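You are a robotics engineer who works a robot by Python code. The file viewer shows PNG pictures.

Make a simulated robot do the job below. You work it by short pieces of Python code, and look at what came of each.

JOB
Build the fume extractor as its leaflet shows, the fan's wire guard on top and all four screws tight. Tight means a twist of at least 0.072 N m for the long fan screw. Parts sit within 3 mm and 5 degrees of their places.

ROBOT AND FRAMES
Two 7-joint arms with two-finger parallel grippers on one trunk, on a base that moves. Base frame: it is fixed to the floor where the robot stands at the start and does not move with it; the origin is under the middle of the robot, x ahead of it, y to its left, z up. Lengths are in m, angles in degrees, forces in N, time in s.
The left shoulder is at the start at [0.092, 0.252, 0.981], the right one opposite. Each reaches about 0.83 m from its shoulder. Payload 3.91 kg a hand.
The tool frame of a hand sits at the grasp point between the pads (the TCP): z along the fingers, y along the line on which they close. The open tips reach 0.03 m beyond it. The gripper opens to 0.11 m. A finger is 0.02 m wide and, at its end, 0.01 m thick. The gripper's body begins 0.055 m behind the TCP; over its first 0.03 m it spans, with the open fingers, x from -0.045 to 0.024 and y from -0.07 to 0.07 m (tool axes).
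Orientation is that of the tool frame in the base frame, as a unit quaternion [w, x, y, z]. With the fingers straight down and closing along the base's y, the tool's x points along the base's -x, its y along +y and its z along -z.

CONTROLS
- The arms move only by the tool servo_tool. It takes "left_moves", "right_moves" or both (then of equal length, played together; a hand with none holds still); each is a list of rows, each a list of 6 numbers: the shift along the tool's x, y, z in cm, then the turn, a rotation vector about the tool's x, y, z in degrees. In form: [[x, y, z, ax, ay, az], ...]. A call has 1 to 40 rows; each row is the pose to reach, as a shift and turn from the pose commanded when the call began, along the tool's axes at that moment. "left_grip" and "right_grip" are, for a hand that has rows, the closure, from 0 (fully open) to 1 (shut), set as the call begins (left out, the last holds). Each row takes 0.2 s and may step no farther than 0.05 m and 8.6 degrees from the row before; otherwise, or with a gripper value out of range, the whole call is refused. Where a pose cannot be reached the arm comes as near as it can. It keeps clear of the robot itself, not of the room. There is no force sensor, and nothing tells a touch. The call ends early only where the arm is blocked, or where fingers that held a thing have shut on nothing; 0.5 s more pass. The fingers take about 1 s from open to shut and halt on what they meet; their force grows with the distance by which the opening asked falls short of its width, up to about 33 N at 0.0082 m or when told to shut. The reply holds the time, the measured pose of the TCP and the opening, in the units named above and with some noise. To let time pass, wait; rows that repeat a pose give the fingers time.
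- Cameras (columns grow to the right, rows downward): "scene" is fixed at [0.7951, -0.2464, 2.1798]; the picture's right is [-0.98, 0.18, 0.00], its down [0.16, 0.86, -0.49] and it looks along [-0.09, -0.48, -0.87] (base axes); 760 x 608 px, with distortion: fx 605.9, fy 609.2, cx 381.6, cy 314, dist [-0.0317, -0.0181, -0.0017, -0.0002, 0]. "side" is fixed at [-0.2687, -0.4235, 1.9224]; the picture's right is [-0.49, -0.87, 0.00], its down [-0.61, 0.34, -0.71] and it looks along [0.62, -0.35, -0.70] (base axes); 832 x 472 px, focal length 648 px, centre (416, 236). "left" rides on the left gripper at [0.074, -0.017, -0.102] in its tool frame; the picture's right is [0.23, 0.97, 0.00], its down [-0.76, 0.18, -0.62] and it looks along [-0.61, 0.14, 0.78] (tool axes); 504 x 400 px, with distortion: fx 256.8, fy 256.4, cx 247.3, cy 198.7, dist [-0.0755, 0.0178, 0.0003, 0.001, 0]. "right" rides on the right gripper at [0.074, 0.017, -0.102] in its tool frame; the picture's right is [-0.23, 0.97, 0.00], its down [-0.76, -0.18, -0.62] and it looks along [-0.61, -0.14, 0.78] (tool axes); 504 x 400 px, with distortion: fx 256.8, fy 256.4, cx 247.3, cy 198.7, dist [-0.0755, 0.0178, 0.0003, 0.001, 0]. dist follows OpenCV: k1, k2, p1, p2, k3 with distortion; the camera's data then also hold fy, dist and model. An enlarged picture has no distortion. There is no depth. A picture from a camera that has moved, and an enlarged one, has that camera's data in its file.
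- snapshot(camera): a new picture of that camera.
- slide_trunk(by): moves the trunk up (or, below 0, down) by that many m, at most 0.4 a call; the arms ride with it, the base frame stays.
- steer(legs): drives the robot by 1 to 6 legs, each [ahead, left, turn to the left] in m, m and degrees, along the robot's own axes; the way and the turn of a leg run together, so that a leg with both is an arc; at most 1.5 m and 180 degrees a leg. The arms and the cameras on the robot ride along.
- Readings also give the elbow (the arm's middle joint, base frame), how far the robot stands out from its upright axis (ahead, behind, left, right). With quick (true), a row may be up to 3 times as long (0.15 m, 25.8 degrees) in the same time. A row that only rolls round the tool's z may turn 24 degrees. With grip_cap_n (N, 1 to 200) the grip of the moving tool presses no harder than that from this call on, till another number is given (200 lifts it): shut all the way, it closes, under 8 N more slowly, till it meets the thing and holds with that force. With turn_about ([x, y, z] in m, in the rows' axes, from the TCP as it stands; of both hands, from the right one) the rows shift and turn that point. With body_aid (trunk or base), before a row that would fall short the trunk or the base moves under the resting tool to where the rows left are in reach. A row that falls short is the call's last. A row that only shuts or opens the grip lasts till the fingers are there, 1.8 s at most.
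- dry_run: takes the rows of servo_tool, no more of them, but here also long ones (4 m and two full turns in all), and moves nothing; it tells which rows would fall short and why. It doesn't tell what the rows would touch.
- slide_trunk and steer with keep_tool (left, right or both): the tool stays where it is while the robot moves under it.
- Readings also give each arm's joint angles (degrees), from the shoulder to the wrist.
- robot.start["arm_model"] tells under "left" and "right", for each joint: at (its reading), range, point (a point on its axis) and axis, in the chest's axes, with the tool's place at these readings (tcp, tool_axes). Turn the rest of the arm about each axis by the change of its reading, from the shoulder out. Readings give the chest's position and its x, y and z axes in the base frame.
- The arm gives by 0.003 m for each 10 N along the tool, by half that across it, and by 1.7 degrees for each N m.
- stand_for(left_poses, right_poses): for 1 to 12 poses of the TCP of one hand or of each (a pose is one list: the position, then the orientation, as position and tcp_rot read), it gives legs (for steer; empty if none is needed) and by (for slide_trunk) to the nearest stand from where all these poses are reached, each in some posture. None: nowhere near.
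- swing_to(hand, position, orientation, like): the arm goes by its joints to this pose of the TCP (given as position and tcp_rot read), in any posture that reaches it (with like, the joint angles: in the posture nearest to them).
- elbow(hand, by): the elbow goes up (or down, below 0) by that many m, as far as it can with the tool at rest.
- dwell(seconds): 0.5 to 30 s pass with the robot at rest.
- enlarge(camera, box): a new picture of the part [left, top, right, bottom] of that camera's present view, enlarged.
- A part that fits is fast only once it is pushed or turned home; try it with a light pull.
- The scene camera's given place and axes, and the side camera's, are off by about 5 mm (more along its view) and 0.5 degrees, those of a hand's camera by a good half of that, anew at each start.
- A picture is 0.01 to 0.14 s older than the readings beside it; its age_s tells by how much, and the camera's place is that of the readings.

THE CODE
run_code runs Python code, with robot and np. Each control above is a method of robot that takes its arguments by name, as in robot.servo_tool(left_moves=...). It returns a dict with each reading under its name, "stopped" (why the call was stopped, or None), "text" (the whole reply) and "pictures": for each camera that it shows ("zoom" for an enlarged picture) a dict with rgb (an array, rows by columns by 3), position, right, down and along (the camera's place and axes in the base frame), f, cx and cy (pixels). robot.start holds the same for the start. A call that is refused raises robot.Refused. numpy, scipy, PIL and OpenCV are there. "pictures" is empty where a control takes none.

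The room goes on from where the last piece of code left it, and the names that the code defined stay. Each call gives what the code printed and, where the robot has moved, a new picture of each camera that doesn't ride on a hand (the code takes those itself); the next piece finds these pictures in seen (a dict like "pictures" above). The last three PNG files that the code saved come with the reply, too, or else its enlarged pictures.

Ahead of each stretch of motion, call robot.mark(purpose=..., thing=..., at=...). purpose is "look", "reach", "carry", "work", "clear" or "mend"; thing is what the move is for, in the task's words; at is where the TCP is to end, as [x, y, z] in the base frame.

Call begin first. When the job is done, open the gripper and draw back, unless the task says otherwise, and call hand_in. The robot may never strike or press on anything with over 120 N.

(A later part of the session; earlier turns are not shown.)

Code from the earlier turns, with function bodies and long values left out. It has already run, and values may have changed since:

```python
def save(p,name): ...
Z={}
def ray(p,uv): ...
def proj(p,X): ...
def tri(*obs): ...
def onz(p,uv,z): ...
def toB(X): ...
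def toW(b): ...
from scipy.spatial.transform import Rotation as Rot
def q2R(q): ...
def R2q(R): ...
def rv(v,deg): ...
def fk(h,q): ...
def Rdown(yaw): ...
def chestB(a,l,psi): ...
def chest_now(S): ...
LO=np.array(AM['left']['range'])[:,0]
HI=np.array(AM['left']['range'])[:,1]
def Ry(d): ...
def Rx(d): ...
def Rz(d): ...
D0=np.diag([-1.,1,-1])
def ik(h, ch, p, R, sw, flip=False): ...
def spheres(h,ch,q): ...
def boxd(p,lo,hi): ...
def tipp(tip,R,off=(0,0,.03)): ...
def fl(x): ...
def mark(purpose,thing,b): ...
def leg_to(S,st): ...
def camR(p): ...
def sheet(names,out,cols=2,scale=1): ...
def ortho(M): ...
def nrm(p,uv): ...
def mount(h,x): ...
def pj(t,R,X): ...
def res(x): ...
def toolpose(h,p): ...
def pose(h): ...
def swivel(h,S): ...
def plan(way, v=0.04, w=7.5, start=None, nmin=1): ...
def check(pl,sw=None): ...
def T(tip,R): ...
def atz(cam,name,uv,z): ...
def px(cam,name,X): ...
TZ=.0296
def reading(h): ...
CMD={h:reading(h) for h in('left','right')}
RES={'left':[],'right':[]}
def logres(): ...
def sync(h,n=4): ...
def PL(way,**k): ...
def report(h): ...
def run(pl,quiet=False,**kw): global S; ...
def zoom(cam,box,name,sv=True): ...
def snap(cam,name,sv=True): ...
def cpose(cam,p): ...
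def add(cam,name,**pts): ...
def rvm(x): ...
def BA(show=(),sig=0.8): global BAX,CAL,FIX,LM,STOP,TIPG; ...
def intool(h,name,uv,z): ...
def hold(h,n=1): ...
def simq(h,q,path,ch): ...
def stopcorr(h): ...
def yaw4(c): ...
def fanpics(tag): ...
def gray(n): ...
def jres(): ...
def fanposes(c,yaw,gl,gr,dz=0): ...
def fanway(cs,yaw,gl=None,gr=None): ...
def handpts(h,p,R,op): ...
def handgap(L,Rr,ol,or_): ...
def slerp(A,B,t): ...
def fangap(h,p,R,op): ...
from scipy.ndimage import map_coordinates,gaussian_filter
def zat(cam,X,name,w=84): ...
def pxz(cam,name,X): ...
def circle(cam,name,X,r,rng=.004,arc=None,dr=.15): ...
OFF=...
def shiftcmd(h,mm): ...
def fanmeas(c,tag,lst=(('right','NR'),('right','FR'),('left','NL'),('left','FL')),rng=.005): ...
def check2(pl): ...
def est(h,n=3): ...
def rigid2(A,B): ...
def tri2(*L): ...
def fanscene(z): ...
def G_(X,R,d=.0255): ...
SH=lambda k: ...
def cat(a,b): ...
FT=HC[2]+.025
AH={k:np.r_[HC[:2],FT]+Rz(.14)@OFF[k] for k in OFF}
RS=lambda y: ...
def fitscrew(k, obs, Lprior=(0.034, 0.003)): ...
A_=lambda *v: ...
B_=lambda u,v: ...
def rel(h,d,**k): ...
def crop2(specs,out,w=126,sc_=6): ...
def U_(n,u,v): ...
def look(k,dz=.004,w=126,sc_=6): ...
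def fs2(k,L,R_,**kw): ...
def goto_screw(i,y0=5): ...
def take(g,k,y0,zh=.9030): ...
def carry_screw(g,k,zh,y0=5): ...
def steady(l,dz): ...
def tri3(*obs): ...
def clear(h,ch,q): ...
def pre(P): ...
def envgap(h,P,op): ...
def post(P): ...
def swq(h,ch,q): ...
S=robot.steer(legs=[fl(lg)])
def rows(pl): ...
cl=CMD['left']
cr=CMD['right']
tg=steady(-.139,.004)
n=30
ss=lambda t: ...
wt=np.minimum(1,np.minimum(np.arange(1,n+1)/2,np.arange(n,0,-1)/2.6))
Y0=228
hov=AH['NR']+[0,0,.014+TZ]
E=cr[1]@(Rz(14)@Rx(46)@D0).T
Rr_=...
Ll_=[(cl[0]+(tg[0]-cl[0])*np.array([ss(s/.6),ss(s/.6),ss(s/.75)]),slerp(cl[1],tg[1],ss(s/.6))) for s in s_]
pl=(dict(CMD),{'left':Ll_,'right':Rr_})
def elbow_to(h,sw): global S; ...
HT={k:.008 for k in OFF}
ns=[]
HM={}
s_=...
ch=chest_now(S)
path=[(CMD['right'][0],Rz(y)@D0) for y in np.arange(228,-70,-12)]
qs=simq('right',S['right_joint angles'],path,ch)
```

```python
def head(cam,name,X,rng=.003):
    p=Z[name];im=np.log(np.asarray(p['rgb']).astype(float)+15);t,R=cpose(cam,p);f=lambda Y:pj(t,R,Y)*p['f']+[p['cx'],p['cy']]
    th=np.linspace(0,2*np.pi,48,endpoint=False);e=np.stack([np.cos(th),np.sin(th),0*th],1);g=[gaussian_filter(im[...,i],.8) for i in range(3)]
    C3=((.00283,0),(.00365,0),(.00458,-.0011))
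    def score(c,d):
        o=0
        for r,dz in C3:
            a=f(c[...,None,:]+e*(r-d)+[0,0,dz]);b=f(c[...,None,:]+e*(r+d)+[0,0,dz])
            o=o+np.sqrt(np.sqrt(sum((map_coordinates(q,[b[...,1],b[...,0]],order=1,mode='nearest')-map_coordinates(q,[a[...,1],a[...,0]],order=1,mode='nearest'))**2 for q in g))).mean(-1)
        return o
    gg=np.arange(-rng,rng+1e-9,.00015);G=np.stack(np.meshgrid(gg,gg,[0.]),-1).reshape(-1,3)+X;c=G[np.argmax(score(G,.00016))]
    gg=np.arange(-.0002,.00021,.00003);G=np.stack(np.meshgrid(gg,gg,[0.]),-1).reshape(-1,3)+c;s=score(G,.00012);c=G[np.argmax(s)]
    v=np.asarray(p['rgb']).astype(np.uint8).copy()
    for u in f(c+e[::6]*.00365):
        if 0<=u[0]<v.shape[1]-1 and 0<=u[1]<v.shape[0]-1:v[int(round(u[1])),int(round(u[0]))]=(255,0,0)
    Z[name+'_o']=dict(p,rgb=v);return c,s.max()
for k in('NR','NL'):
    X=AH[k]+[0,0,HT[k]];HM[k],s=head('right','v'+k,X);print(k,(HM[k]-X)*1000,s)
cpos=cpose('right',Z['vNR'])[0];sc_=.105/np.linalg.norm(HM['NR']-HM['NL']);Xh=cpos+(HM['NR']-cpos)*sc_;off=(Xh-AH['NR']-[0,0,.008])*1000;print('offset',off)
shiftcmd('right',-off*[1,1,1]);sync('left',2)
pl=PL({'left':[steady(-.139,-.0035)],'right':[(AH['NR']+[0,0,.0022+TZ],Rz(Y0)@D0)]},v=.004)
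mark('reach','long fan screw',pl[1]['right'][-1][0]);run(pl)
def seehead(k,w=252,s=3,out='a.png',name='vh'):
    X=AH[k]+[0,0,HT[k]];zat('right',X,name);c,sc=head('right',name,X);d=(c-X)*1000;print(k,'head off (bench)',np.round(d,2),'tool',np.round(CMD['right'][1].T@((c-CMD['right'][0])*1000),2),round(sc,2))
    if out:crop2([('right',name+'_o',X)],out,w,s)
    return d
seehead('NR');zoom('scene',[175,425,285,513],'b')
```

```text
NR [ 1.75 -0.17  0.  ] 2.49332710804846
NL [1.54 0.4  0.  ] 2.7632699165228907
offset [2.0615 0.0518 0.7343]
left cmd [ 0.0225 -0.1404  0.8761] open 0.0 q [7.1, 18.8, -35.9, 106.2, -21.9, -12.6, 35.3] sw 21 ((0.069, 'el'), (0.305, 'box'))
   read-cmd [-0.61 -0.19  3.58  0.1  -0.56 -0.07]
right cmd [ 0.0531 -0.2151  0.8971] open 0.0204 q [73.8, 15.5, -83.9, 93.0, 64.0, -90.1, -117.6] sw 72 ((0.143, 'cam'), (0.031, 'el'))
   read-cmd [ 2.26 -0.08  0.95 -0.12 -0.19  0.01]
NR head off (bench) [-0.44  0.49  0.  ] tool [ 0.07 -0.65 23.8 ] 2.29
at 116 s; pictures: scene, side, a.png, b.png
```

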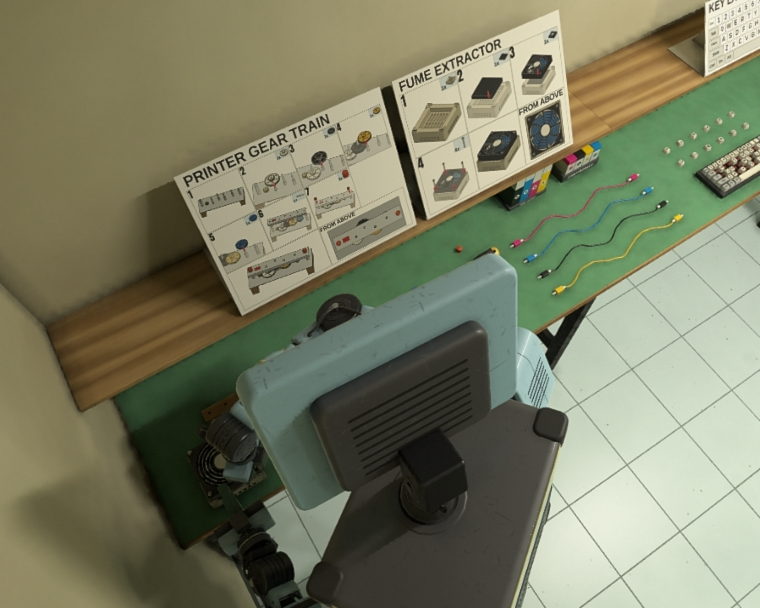

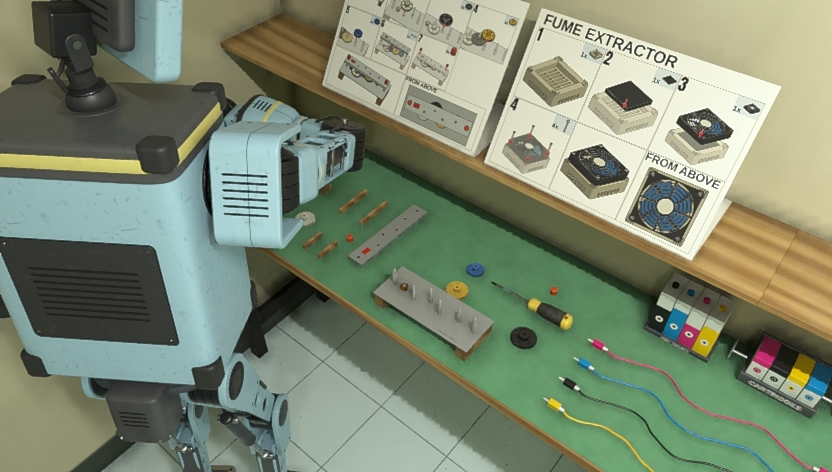

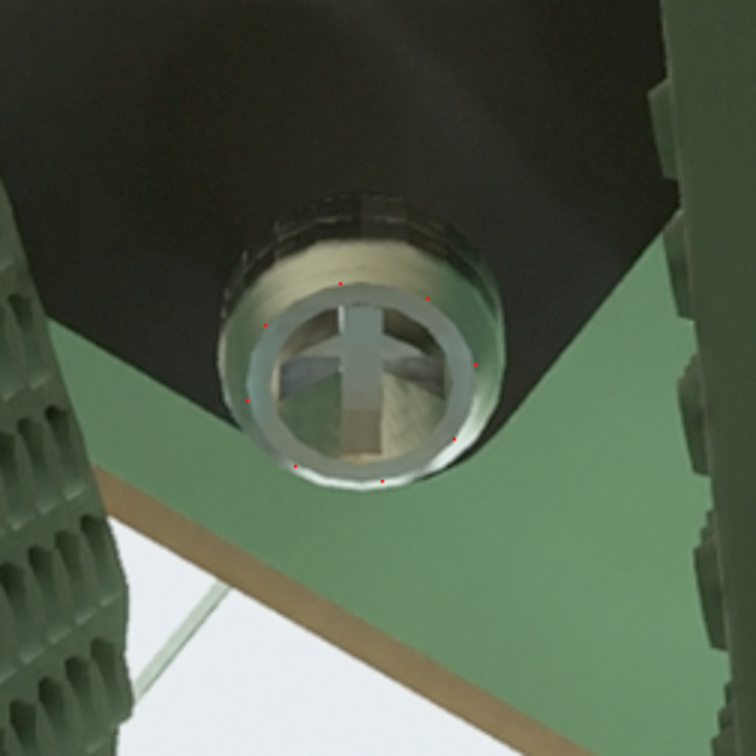

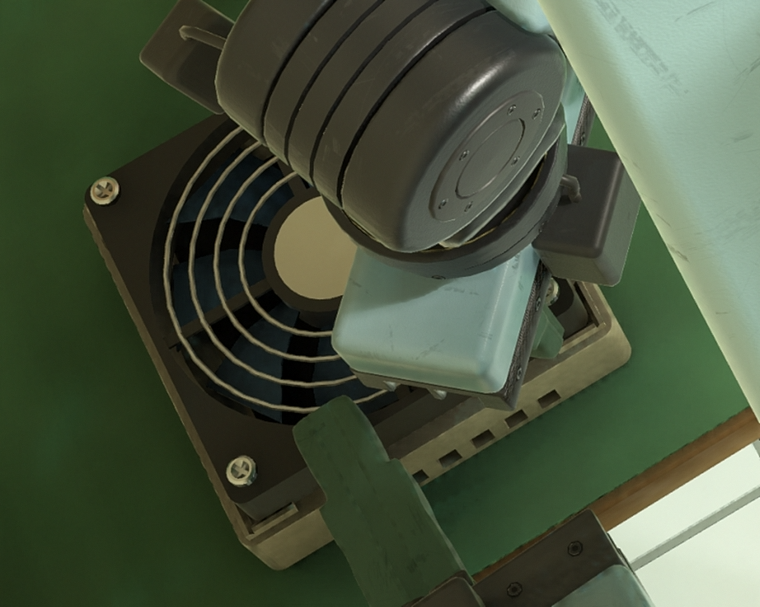

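```python
YAW={'right':Y0}
def spin(y1,d=(0,0,0),step=23.5,lead=0):
    p,R=CMD['right'];dy=y1-YAW['right'];n=1
    while True:
        wt=np.minimum(1,np.minimum(np.arange(1,n+1)/1.6,np.arange(n,0,-1)/2.0))
        if abs(dy)*wt.max()/wt.sum()<=step:break
        n+=1
    s=np.r_[np.zeros(lead),np.cumsum(wt)/wt.sum()]
    return ({'right':(p,R)},{'right':[(p+np.array(d)/1e3*t,Rz(dy*t)@R) for t in s]})
def dospin(y1,d=(0,0,0),step=23.5,lead=0,**kw):
    pl=spin(y1,d,step,lead)
    try:ok=run(pl,**kw)
    except robot.Refused as e:
        print('refused:',e);ok=run(pl,quick=True,**kw)
    YAW['right']=y1;return ok
mark('work','long fan screw',CMD['right'][0])
run(hold('right'),right_grip=1,grip_cap_n=18);seehead('NR',name='v0',out=None)
dospin(-30,(-.3,.3,-.8));seehead('NR',name='v1',out=None)
X=AH['NR']+[0,0,.008];crop2([('right','v0_o',X),('right','v1_o',X)],'a.png',189,4);snap('right','R');zoom('scene',[175,425,285,513],'b');print(S['text'])
```

```text
right cmd [ 0.0531 -0.2151  0.8971] open 0.0083 q [73.8, 15.5, -83.8, 93.1, 64.0, -89.9, -117.6] sw 72 ((0.142, 'cam'), (0.031, 'el'))
   read-cmd [ 1.1   1.48  1.07  0.04 -0.16  0.01]
NR head off (bench) [ 0.07 -0.11  0.  ] tool [-0.03  0.13 23.8 ] 1.57
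right cmd [ 0.0528 -0.2148  0.8963] open 0.0082 q [43.8, 0.6, -44.1, 92.8, 25.5, -115.4, 114.8] sw 24 ((0.134, 'cam'), (0.118, 'w1'))
   read-cmd [ 1.11  0.05  1.23 -0.18  0.18 -0.36]
NR head off (bench) [-0.56  0.73  0.  ] tool [ 0.44  0.24 23.  ] 1.74
clock: 120.1
left_position: [1.0631, -0.5843, 0.8791]
left_tcp_rot: [0.549, 0.41, 0.637, -0.353]
left_opening: 0.0
left_joint angles: [7.2, 18.8, -36.0, 106.1, -21.9, -12.7, 35.3]
left_elbow: [0.8881, -0.1239, 0.9244]
right_position: [1.0052, -0.641, 0.8971]
right_tcp_rot: [-0.002, 0.759, 0.651, -0.001]
right_opening: 0.0082
right_joint angles: [43.8, 0.6, -44.1, 92.8, 25.5, -115.4, 114.8]
right_elbow: [0.7231, -0.7068, 0.9805]
right joints allow a turn about the tool's z of: [50.0, -310.0]
trunk travel left (down, up): [-0.5, 0.015]
robot x, y, heading: [0.6772, -0.395, -34.2]
stands out: [0.47, 0.28, 0.415, 0.32]
chest position: [0.6727, -0.3921, 1.2507]
chest axes: [[0.8131, -0.5523, -0.1842], [0.5619, 0.8272, 0.0001], [0.1523, -0.1035, 0.9829]]
at 120 s; pictures: scene, side, a.png, R.png, b.png
```

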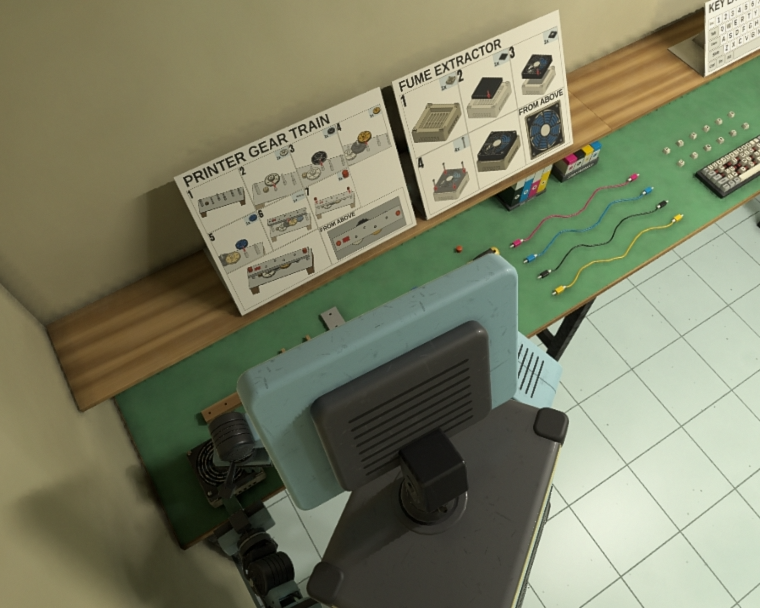

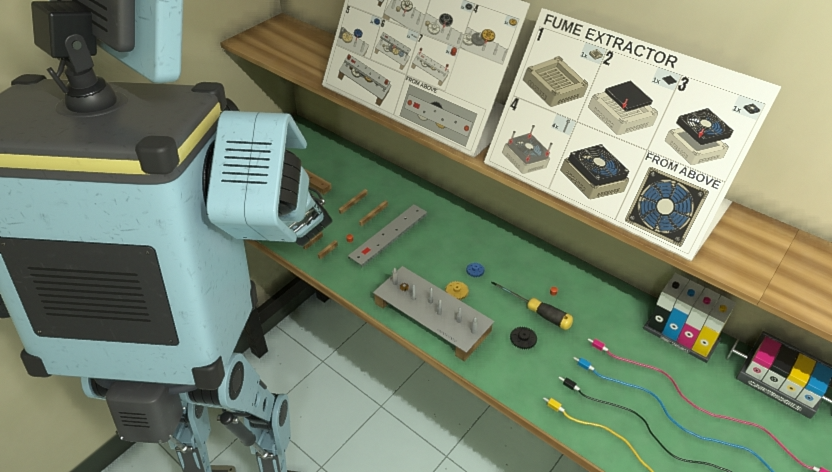

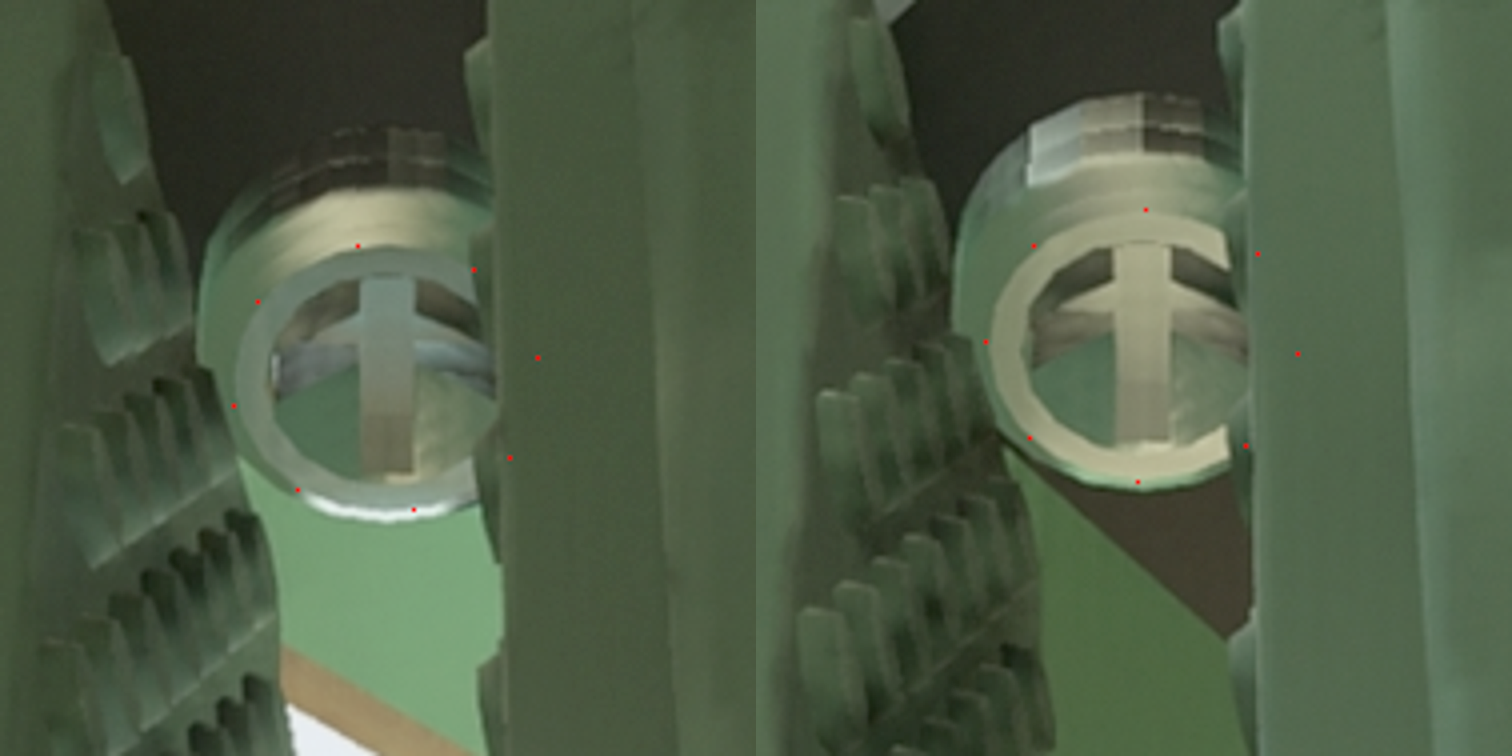

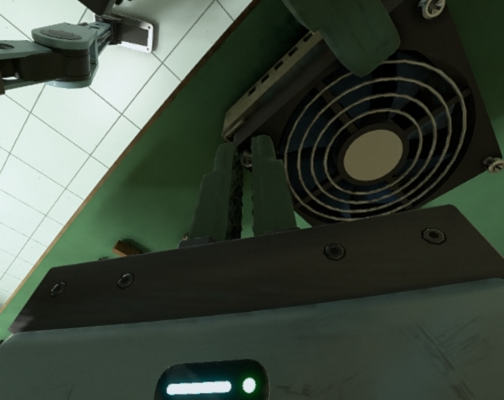

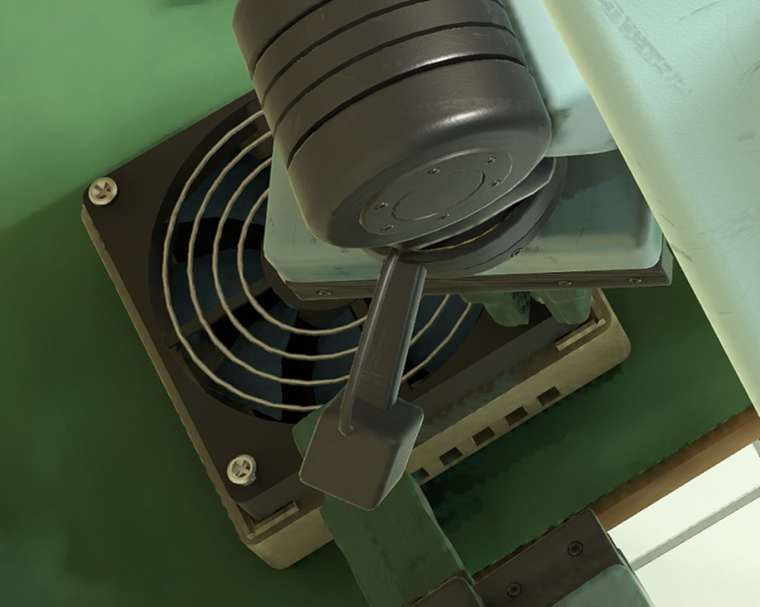

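```python
pl=spin(215,lead=2);ch=chest_now(S);qs=simq('right',S['right_joint angles'],pl[1]['right'],ch);print(np.round(qs[-1]),swq('right',ch,qs[-1]),min(clear('right',ch,q)[1] for q in qs))
snap('left','L0_',0)
run(hold('right'),right_grip=1-.020/.11);seehead('NR',name='v0',out=None)
dospin(215);seehead('NR',name='v1',out=None)
crop2([('right','v0_o',X),('right','v1_o',X)],'a.png',189,4)
snap('left','L',0);zat('left',AH['NR']+[0,0,.005],'lNR');zat('left',AH['NL']+[0,0,.005],'lNL');sheet(['L0_','L','lNR','lNL'],'b.png')
```

```text
[  75.   15.  -86.   93.   66.  -88. -104.] 75 (0.029, 'el')
right cmd [ 0.0528 -0.2148  0.8963] open 0.0198 q [43.7, 0.7, -44.1, 92.9, 25.4, -115.3, 114.8] sw 24 ((0.135, 'cam'), (0.117, 'w1'))
   read-cmd [ 1.62  0.23  0.54 -0.04  0.11 -0.2 ]
NR head off (bench) [-0.5   0.34  0.  ] tool [ 0.19 -0.07 23.  ] 2.54
right cmd [ 0.0528 -0.2148  0.8963] open 0.0198 q [79.2, 15.9, -90.8, 93.4, 68.5, -84.7, -102.5] sw 80 ((0.149, 'b2'), (0.022, 'el'))
   read-cmd [ 1.94 -1.03  0.82  0.2  -0.3   0.3 ]
NR head off (bench) [0.67 0.85 0.  ] tool [ 1.11  0.11 23.  ] 2.28
at 124 s; pictures: scene, side, a.png, b.png
```

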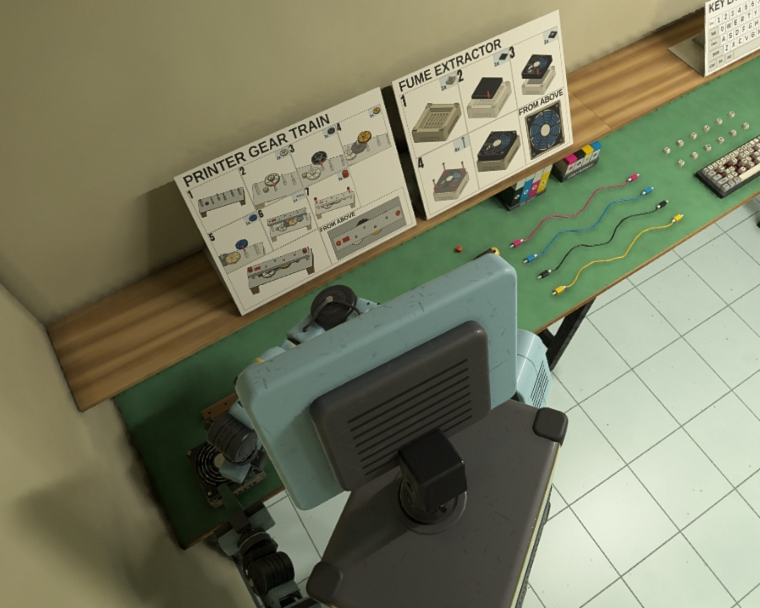

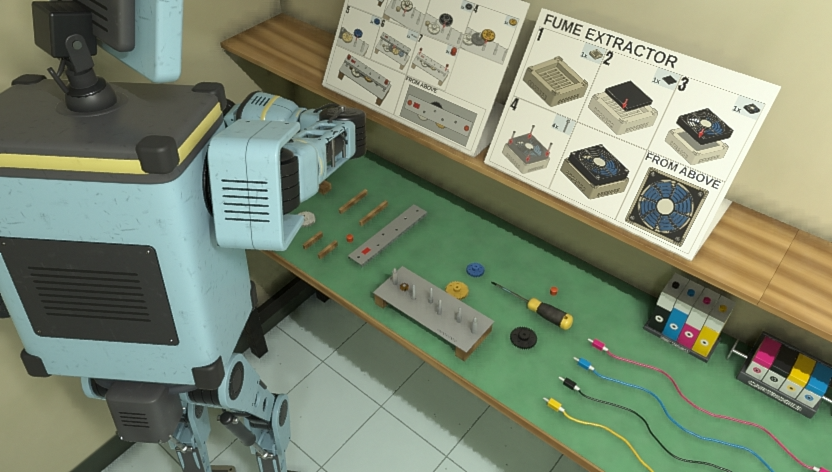

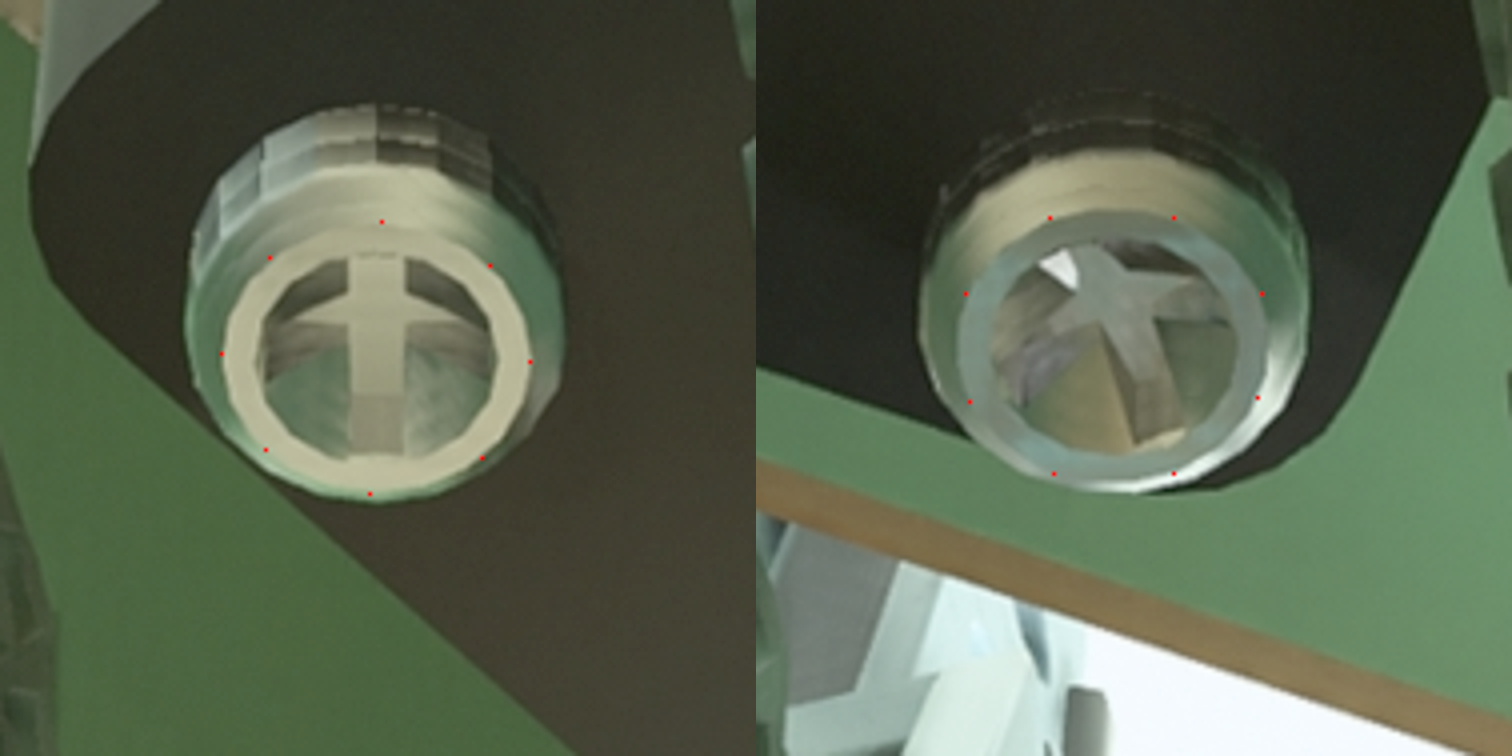

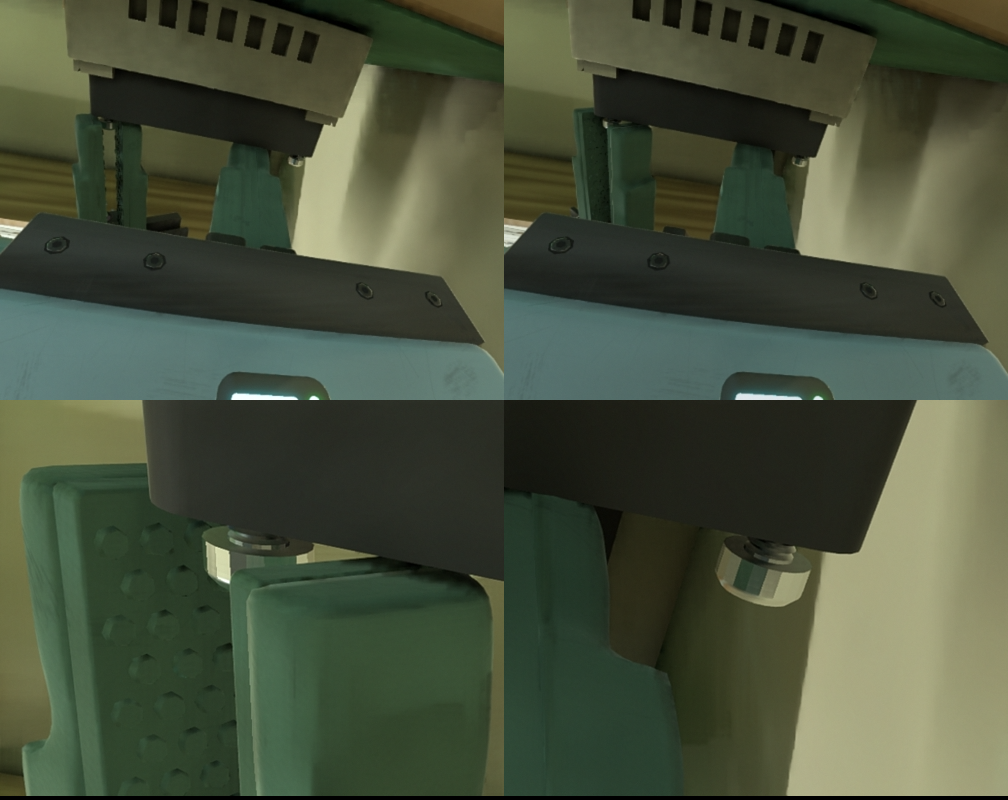

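```python
def ata(cam,name,uv,a):
    t,R=cpose(cam,Z[name]);d=R@np.r_[nrm(Z[name],uv),1];return t+d*(a-t[0])/d[0]
for k,c,e in(('NR',(258,141),(350,148)),('NL',(262,154),(200,127))):
    A=ata('left','l'+k,c,AH[k][0]);B=ata('left','l'+k,e,AH[k][0]-.0075);print(k,(A-AH[k])*1000,(B[2]-FT)*1000,(A[2]-B[2])*1000)
crop2([('left','l'+k,AH[k]+[0,0,.005]) for k in('NR','NL')],'a.png',189,4)
```

```text
NR [ 0.      0.2738 -0.7928] -4.173024691650817 3.3802493468512163
NL [-0.     -0.3049 -0.0222] -3.8469085067062148 3.8247100490595987
at 124 s; pictures: a.png
```

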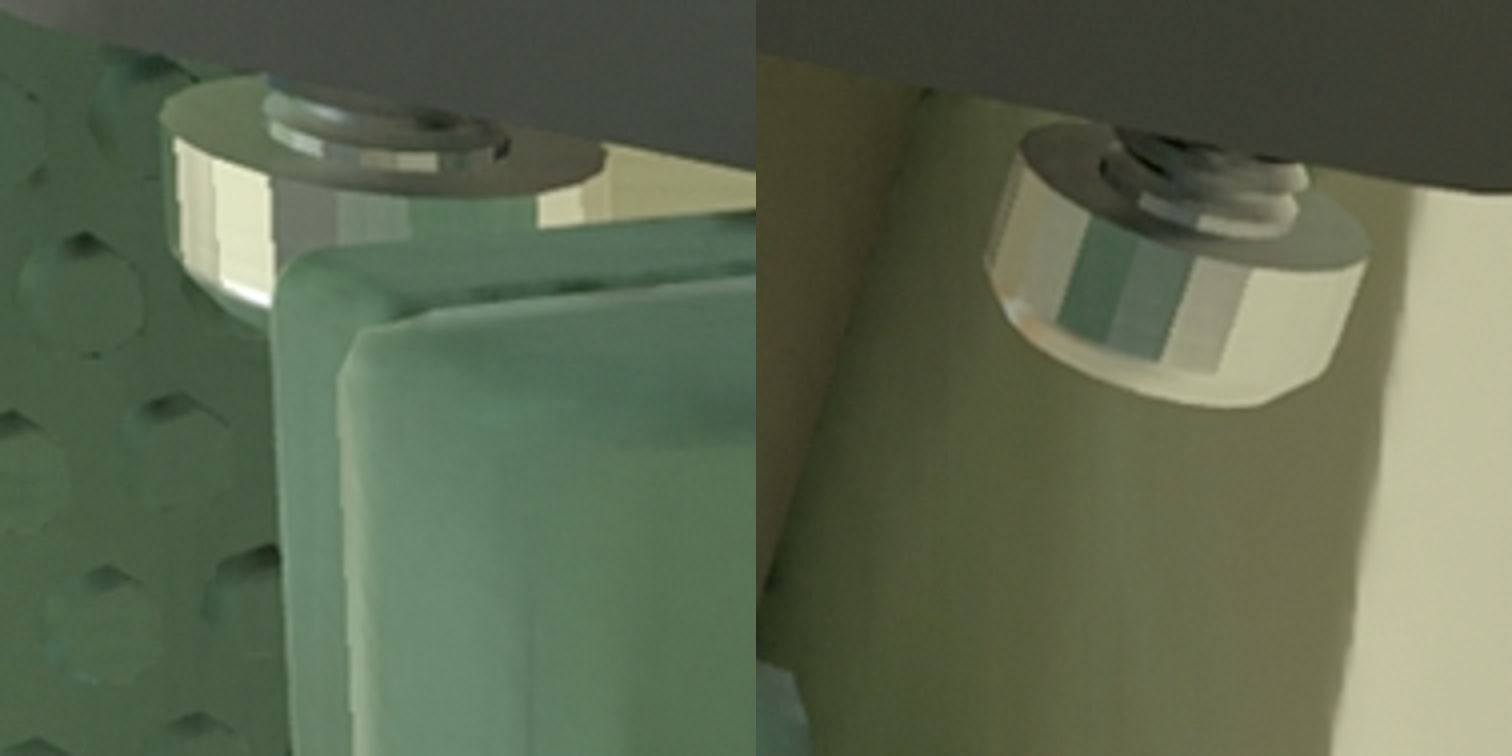

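```python
A=ata('left','lNR',U_('lNR',283,255),AH['NR'][0]-.014);print('tip height',(A-AH['NR'])*1000+[0,0,4.17])
TURN={k:0. for k in OFF};TURN['NR']=258
def ht(k):return max(.004,.0079-.0008*TURN[k]/360)
def cross_angle(name,c):
    p=Z[name];im=np.log(np.asarray(p['rgb']).astype(float)+15);t,R=cpose('right',p);f=lambda Y:pj(t,R,Y)*p['f']+[p['cx'],p['cy']]
    g=[gaussian_filter(im[...,i],.7) for i in range(3)];best=[]
    r=np.linspace(.0013,.0027,8);z=-(.00283-r)*1.0
    for a in np.arange(0,90,1.):
        s=0
        for j in range(4):
            e=Rz(a+90*j)
            for sg in(1,-1):
                A,B=[f(c+np.stack([r,0*r+sg*w,z],1)@e.T) for w in(.0005,.00085)]
                s+=np.sqrt(np.sqrt(sum((map_coordinates(q,[B[:,1],B[:,0]],order=1)-map_coordinates(q,[A[:,1],A[:,0]],order=1))**2 for q in g))).mean()
        best.append(s)
    return float(np.argmax(best))
LOG=[]
def obs(k,tag):
    HT[k]=ht(k);X=AH[k]+[0,0,HT[k]];zat('right',X,tag);c,sc=head('right',tag,X);a=cross_angle(tag,c);d=(c-X)*1000
    print(f'  {k} yaw {YAW["right"]} turn {TURN[k]} cross {a} off {np.round(d[:2],2)} sc {sc:.2f} open {S["right_opening"]} res {np.round(RES["right"][-1],1)} sw {swivel("right",S):.0f} {clear("right",chest_now(S),S["right_joint angles"])}');LOG.append((k,tag,a,d));return d,a
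def gap_left(k,tag):
    zat('left',AH[k]+[0,0,.001],tag);return ('left',tag,AH[k]+[0,0,.0005])
def tipz():return (CMD['right'][0][2]-TZ-FT)*1000
def stroke(k,y1,cap=18,step=23.5):
    dy=YAW['right']-y1
    run(hold('right'),quiet=True,right_grip=1,grip_cap_n=cap);o=S['right_opening']
    if not .006<o<.011:print('bad grip',o);return False
    ok=dospin(y1,(0,0,-.8*dy/360),step=step,quiet=True);TURN[k]+=dy;print('  grip',o,'->',S['right_opening'],'res',np.round(RES['right'][-1],2));return ok
def rewind(k,y1,tz,d=(0,0)):
    run(hold('right'),quiet=True,right_grip=1-.020/.11)
    dd=np.r_[d,tz-tipz()];pl=spin(y1,dd);ch=chest_now(S);qs=simq('right',S['right_joint angles'],pl[1]['right'],ch);c=[clear('right',ch,q) for q in qs]
    if min(min(x[0][0],x[1][0]) for x in c)<.008:print('too close',min(x[0] for x in c),min(x[1] for x in c));return False
    return dospin(y1,dd,quiet=True)
mark('work','long fan screw',CMD['right'][0])
obs('NR','o0');sp=[]
for i in range(3):
    if not stroke('NR',-60):break
    if not rewind('NR',210,1.6):break
    obs('NR','o%d'%(i+1));sp.append(gap_left('NR','q%d'%i))
crop2([('right','o%d_o'%j,AH['NR']+[0,0,.006]) for j in range(i+2)],'a.png',126,3);crop2(sp,'b.png',168,3)
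```

```text
tip height [-14.       3.4868   1.8378]
  NR yaw 215 turn 258 cross 46.0 off [0.31 0.7 ] sc 2.36 open 0.0198 res [ 1.9 -1.   0.8  0.2 -0.3  0.3] sw 80 ((0.149, 'b2'), (0.022, 'el'))
  grip 0.0081 -> 0.0081 res [ 1.29 -1.   -0.27  0.03 -0.34 -0.52]
  NR yaw 210 turn 533 cross 43.0 off [ 1.06 -0.26] sc 2.39 open 0.0199 res [ 0.8  0.1  1.   0.2 -0.1  0.2] sw 83 ((0.147, 'b2'), (0.02, 'el'))
  grip 0.0084 -> 0.008 res [ 1.82 -1.46  0.6  -0.34 -0.03 -0.06]
  NR yaw 210 turn 803 cross 46.0 off [0.7  0.22] sc 2.43 open 0.0198 res [ 0.6  0.8  0.5  0.1 -0.1  0.3] sw 83 ((0.148, 'b2'), (0.019, 'el'))
  grip 0.0081 -> 0.008 res [ 1.83 -0.28  0.91 -0.22 -0.13 -0.42]
  NR yaw 210 turn 1073 cross 47.0 off [ 0.91 -0.02] sc 2.46 open 0.0198 res [ 1.   0.2  0.1  0.1 -0.1  0.2] sw 84 ((0.146, 'b2'), (0.021, 'el'))
at 146 s; pictures: scene, side, a.png, b.png
```

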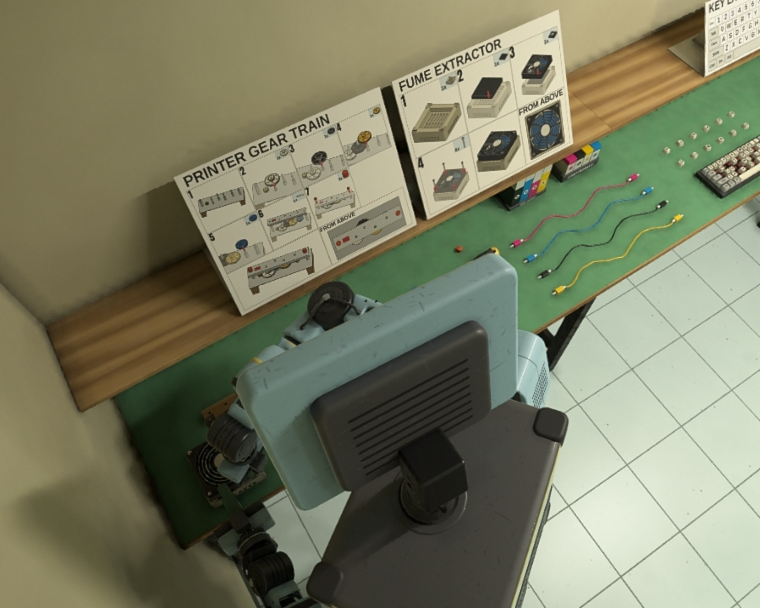

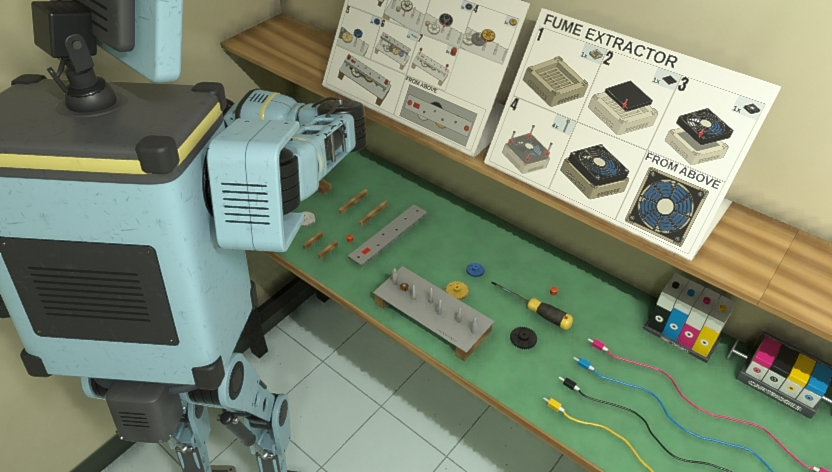

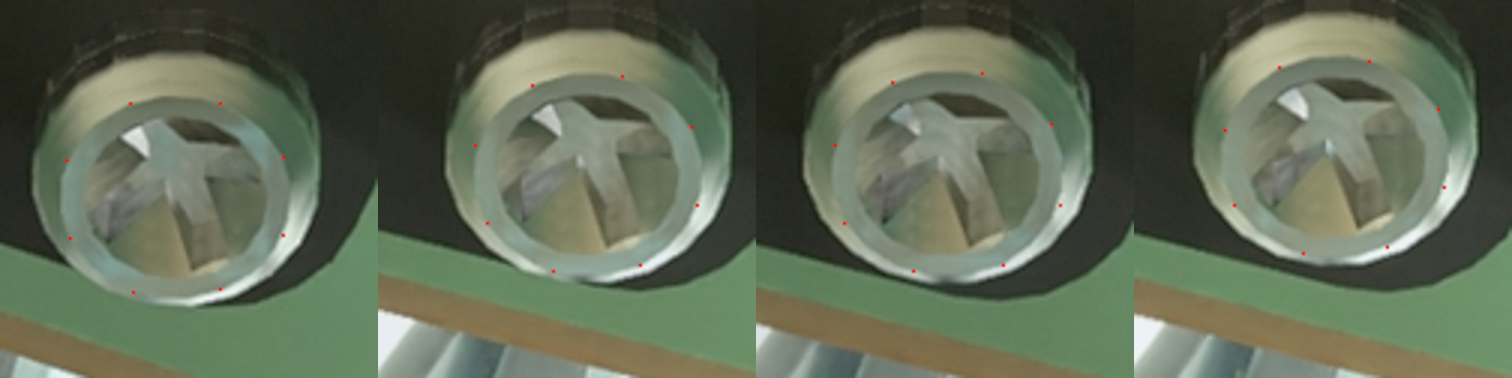

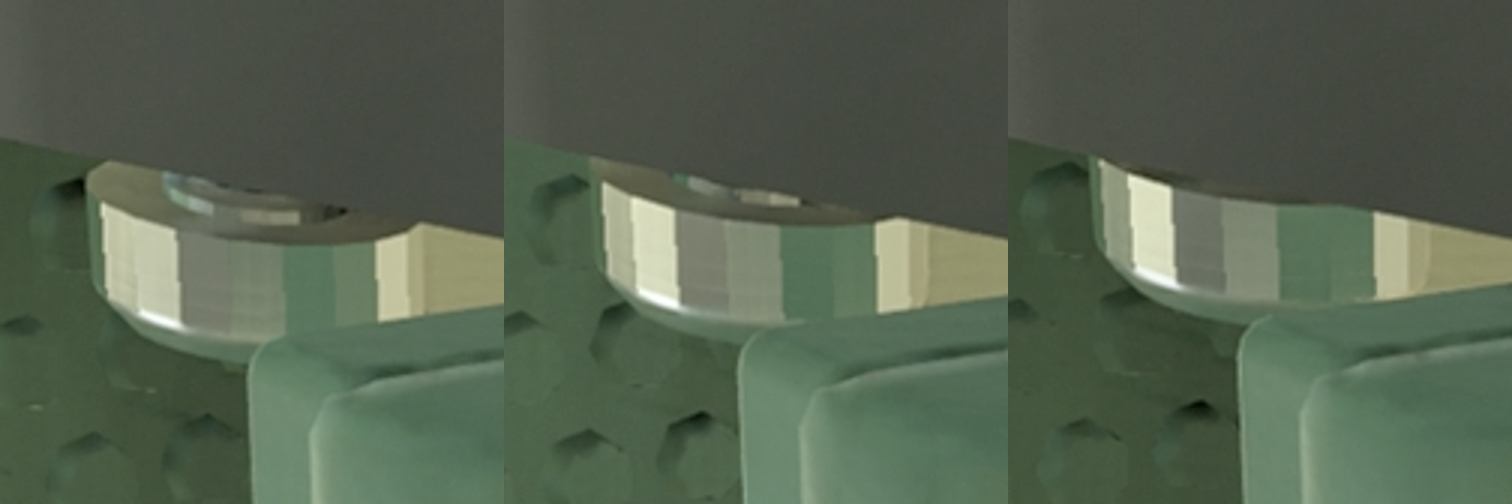

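```python
sp=[]
for i,tz in enumerate((1.0,.6)):
    if not stroke('NR',-60):break
    if not rewind('NR',210,tz,(.4,0) if i==0 else (0,0)):break
    obs('NR','o%d'%i);sp.append(gap_left('NR','q%d'%i))
crop2([('right','o%d_o'%j,AH['NR']+[0,0,.005]) for j in range(i+1)]+sp,'a.png',126,3)
```

```text
grip 0.0082 -> 0.0081 res [ 1.38 -0.21 -0.26 -0.13  0.22 -0.52]
  NR yaw 210 turn 1343 cross 47.0 off [ 0.97 -0.02] sc 2.46 open 0.02 res [ 0.7 -0.9 -0.8  0.1 -0.2  0.2] sw 84 ((0.146, 'b2'), (0.021, 'el'))
  grip 0.0081 -> 0.008 res [ 1.49 -0.43 -0.23 -0.11 -0.01 -0.06]
  NR yaw 210 turn 1613 cross 47.0 off [0.34 0.4 ] sc 2.50 open 0.02 res [ 1.9 -0.1 -0.3  0.2  0.   0.3] sw 84 ((0.148, 'b2'), (0.019, 'el'))
at 162 s; pictures: scene, side, a.png
```

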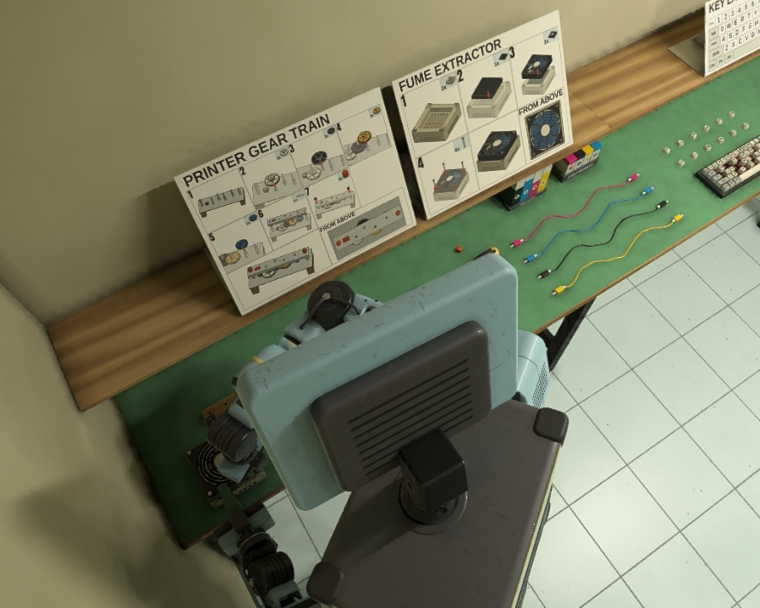

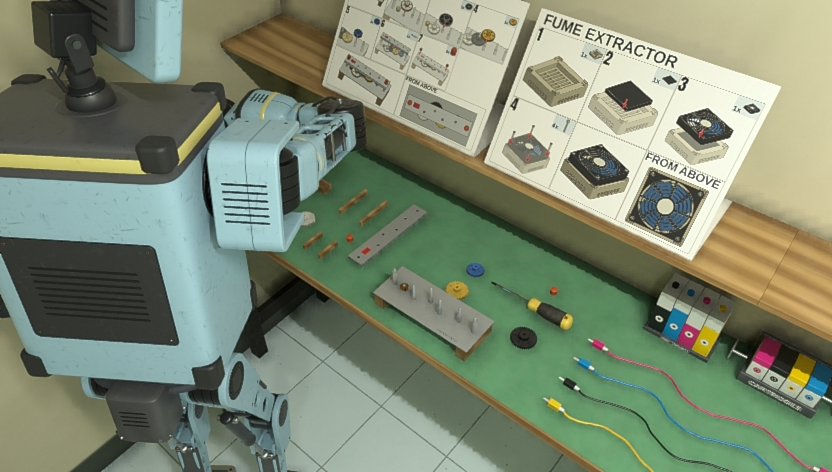

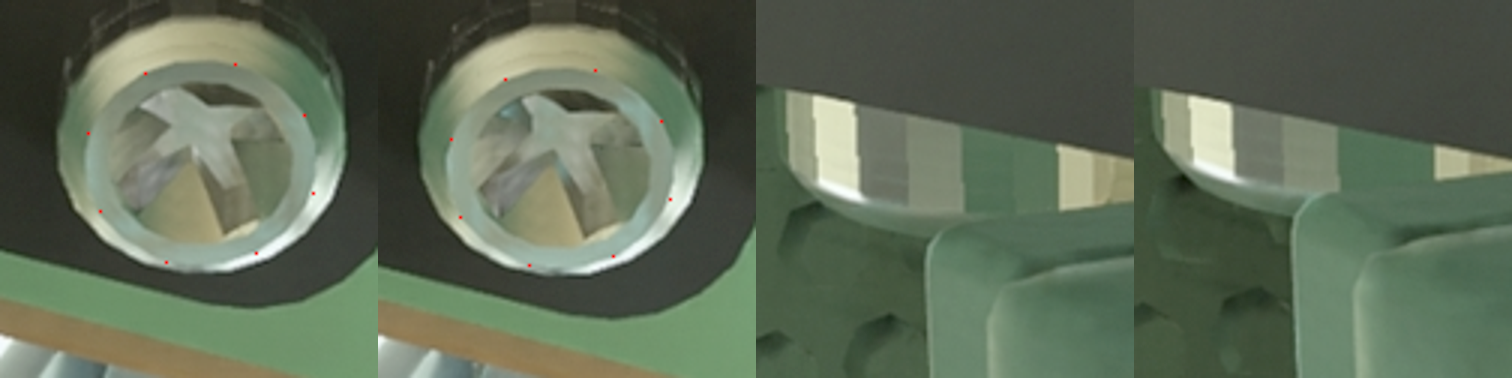

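```python
def unit():
    zoom('scene',[175,425,285,513],'sb',0);o={}
    for k in('FL','NL'):
        c,s=head('scene','sb',AH[k]+[0,0,ht(k)],.004);o[k]=np.round((c-AH[k])[:2]*1000,1)
    print('  unit',o)
unit()
run(hold('right'),quiet=True,right_grip=1,grip_cap_n=18);obs('NR','o0')
dospin(60,(0,0,.1),quiet=True);TURN['NR']+=150;obs('NR','o1');unit()
dospin(0,step=12,quiet=True);TURN['NR']+=60;obs('NR','o2');unit()
crop2([('right','o%d_o'%j,AH['NR']+[0,0,.004]) for j in range(3)]+[gap_left('NR','q0')],'a.png',126,3);save(Z['sb'],'b.png')
```

```text
unit {'FL': array([0.5, 0.5]), 'NL': array([ 0.5, -0.3])}
  NR yaw 210 turn 1613 cross 47.0 off [0.52 0.49] sc 1.86 open 0.0078 res [ 1.1 -0.4 -0.   0.1 -0.1 -0. ] sw 84 ((0.147, 'b2'), (0.019, 'el'))
  NR yaw 60 turn 1763 cross 77.0 off [0.01 0.1 ] sc 2.05 open 0.0077 res [ 1.5 -0.1 -0.1 -0.1 -0.2 -0.1] sw 65 ((0.151, 'box'), (0.045, 'el'))
  unit {'FL': array([0.5, 0.5]), 'NL': array([ 0.5, -0.3])}
  NR yaw 0 turn 1823 cross 20.0 off [-0.05  0.25] sc 1.95 open 0.0077 res [ 1.7 -0.5 -0.4 -0.1  0.1  0.3] sw 54 ((0.141, 'b1'), (0.078, 'el'))
  unit {'FL': array([0.5, 0.5]), 'NL': array([ 0.4, -0.3])}
at 166 s; pictures: scene, side, a.png, b.png
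```

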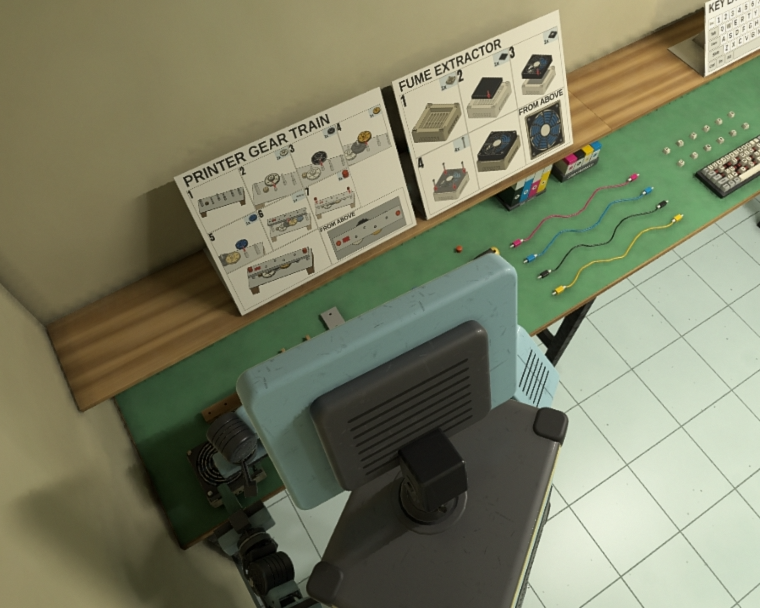

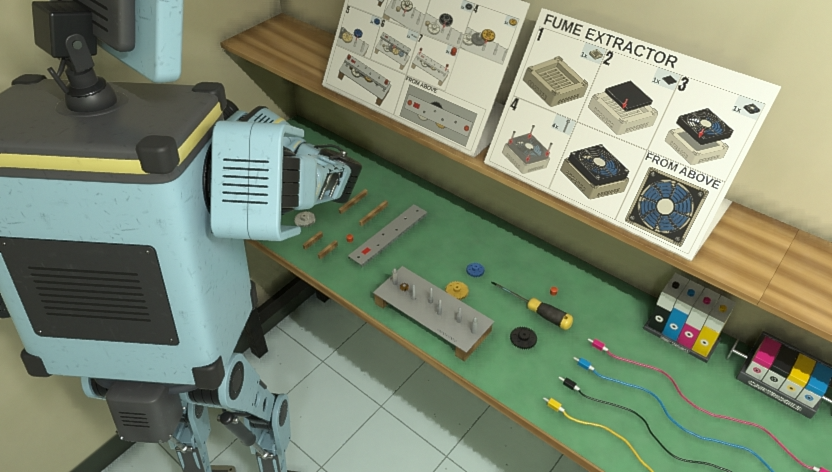

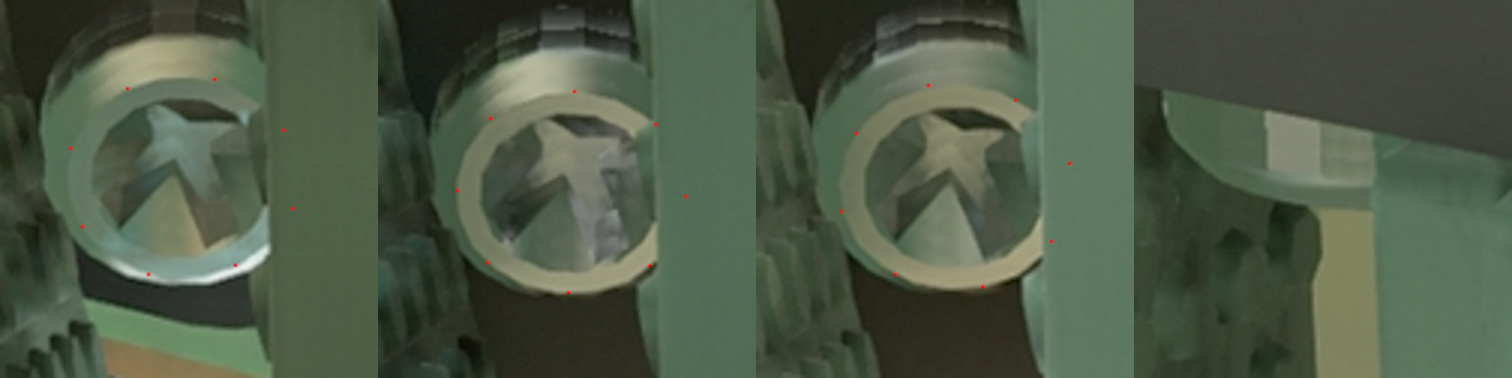

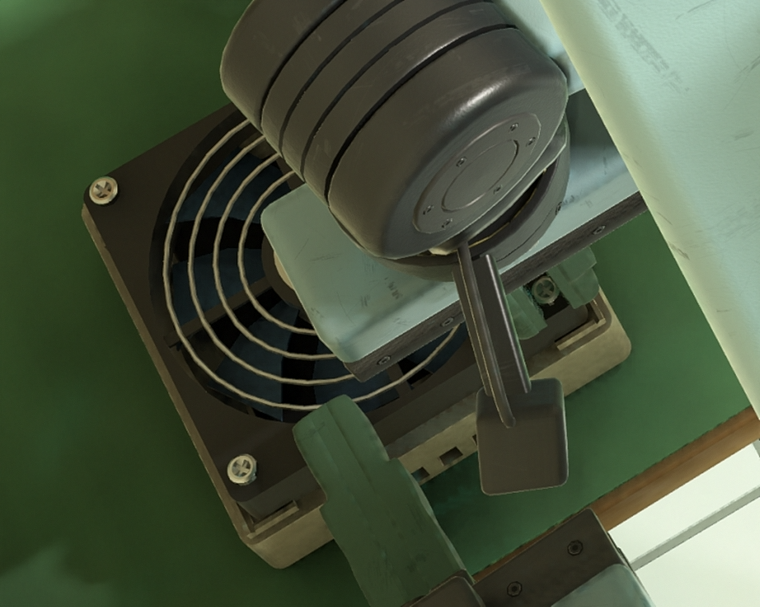

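```python
dospin(-30,step=8,quiet=True);TURN['NR']+=30;obs('NR','o0');unit();print(np.round(RES['right'][-1],2),S['right_joint angles'])
crop2([('right','o2_o',AH['NR']+[0,0,.004]),('right','o0_o',AH['NR']+[0,0,.004])]+[gap_left('NR','q0')],'a.png',126,4)
```

```text
NR yaw -30 turn 1853 cross 12.0 off [-0.23  0.46] sc 2.05 open 0.0078 res [ 2.1 -0.1 -0.6 -0.1 -0.1  0. ] sw 48 ((0.135, 'cam'), (0.091, 'f1'))
  unit {'FL': array([0.5, 0.5]), 'NL': array([ 0.5, -0.3])}
[ 2.05 -0.06 -0.62 -0.07 -0.15  0.05] [57.1, 10.8, -63.0, 92.8, 46.5, -104.5, 129.9]
at 167 s; pictures: scene, side, a.png
```

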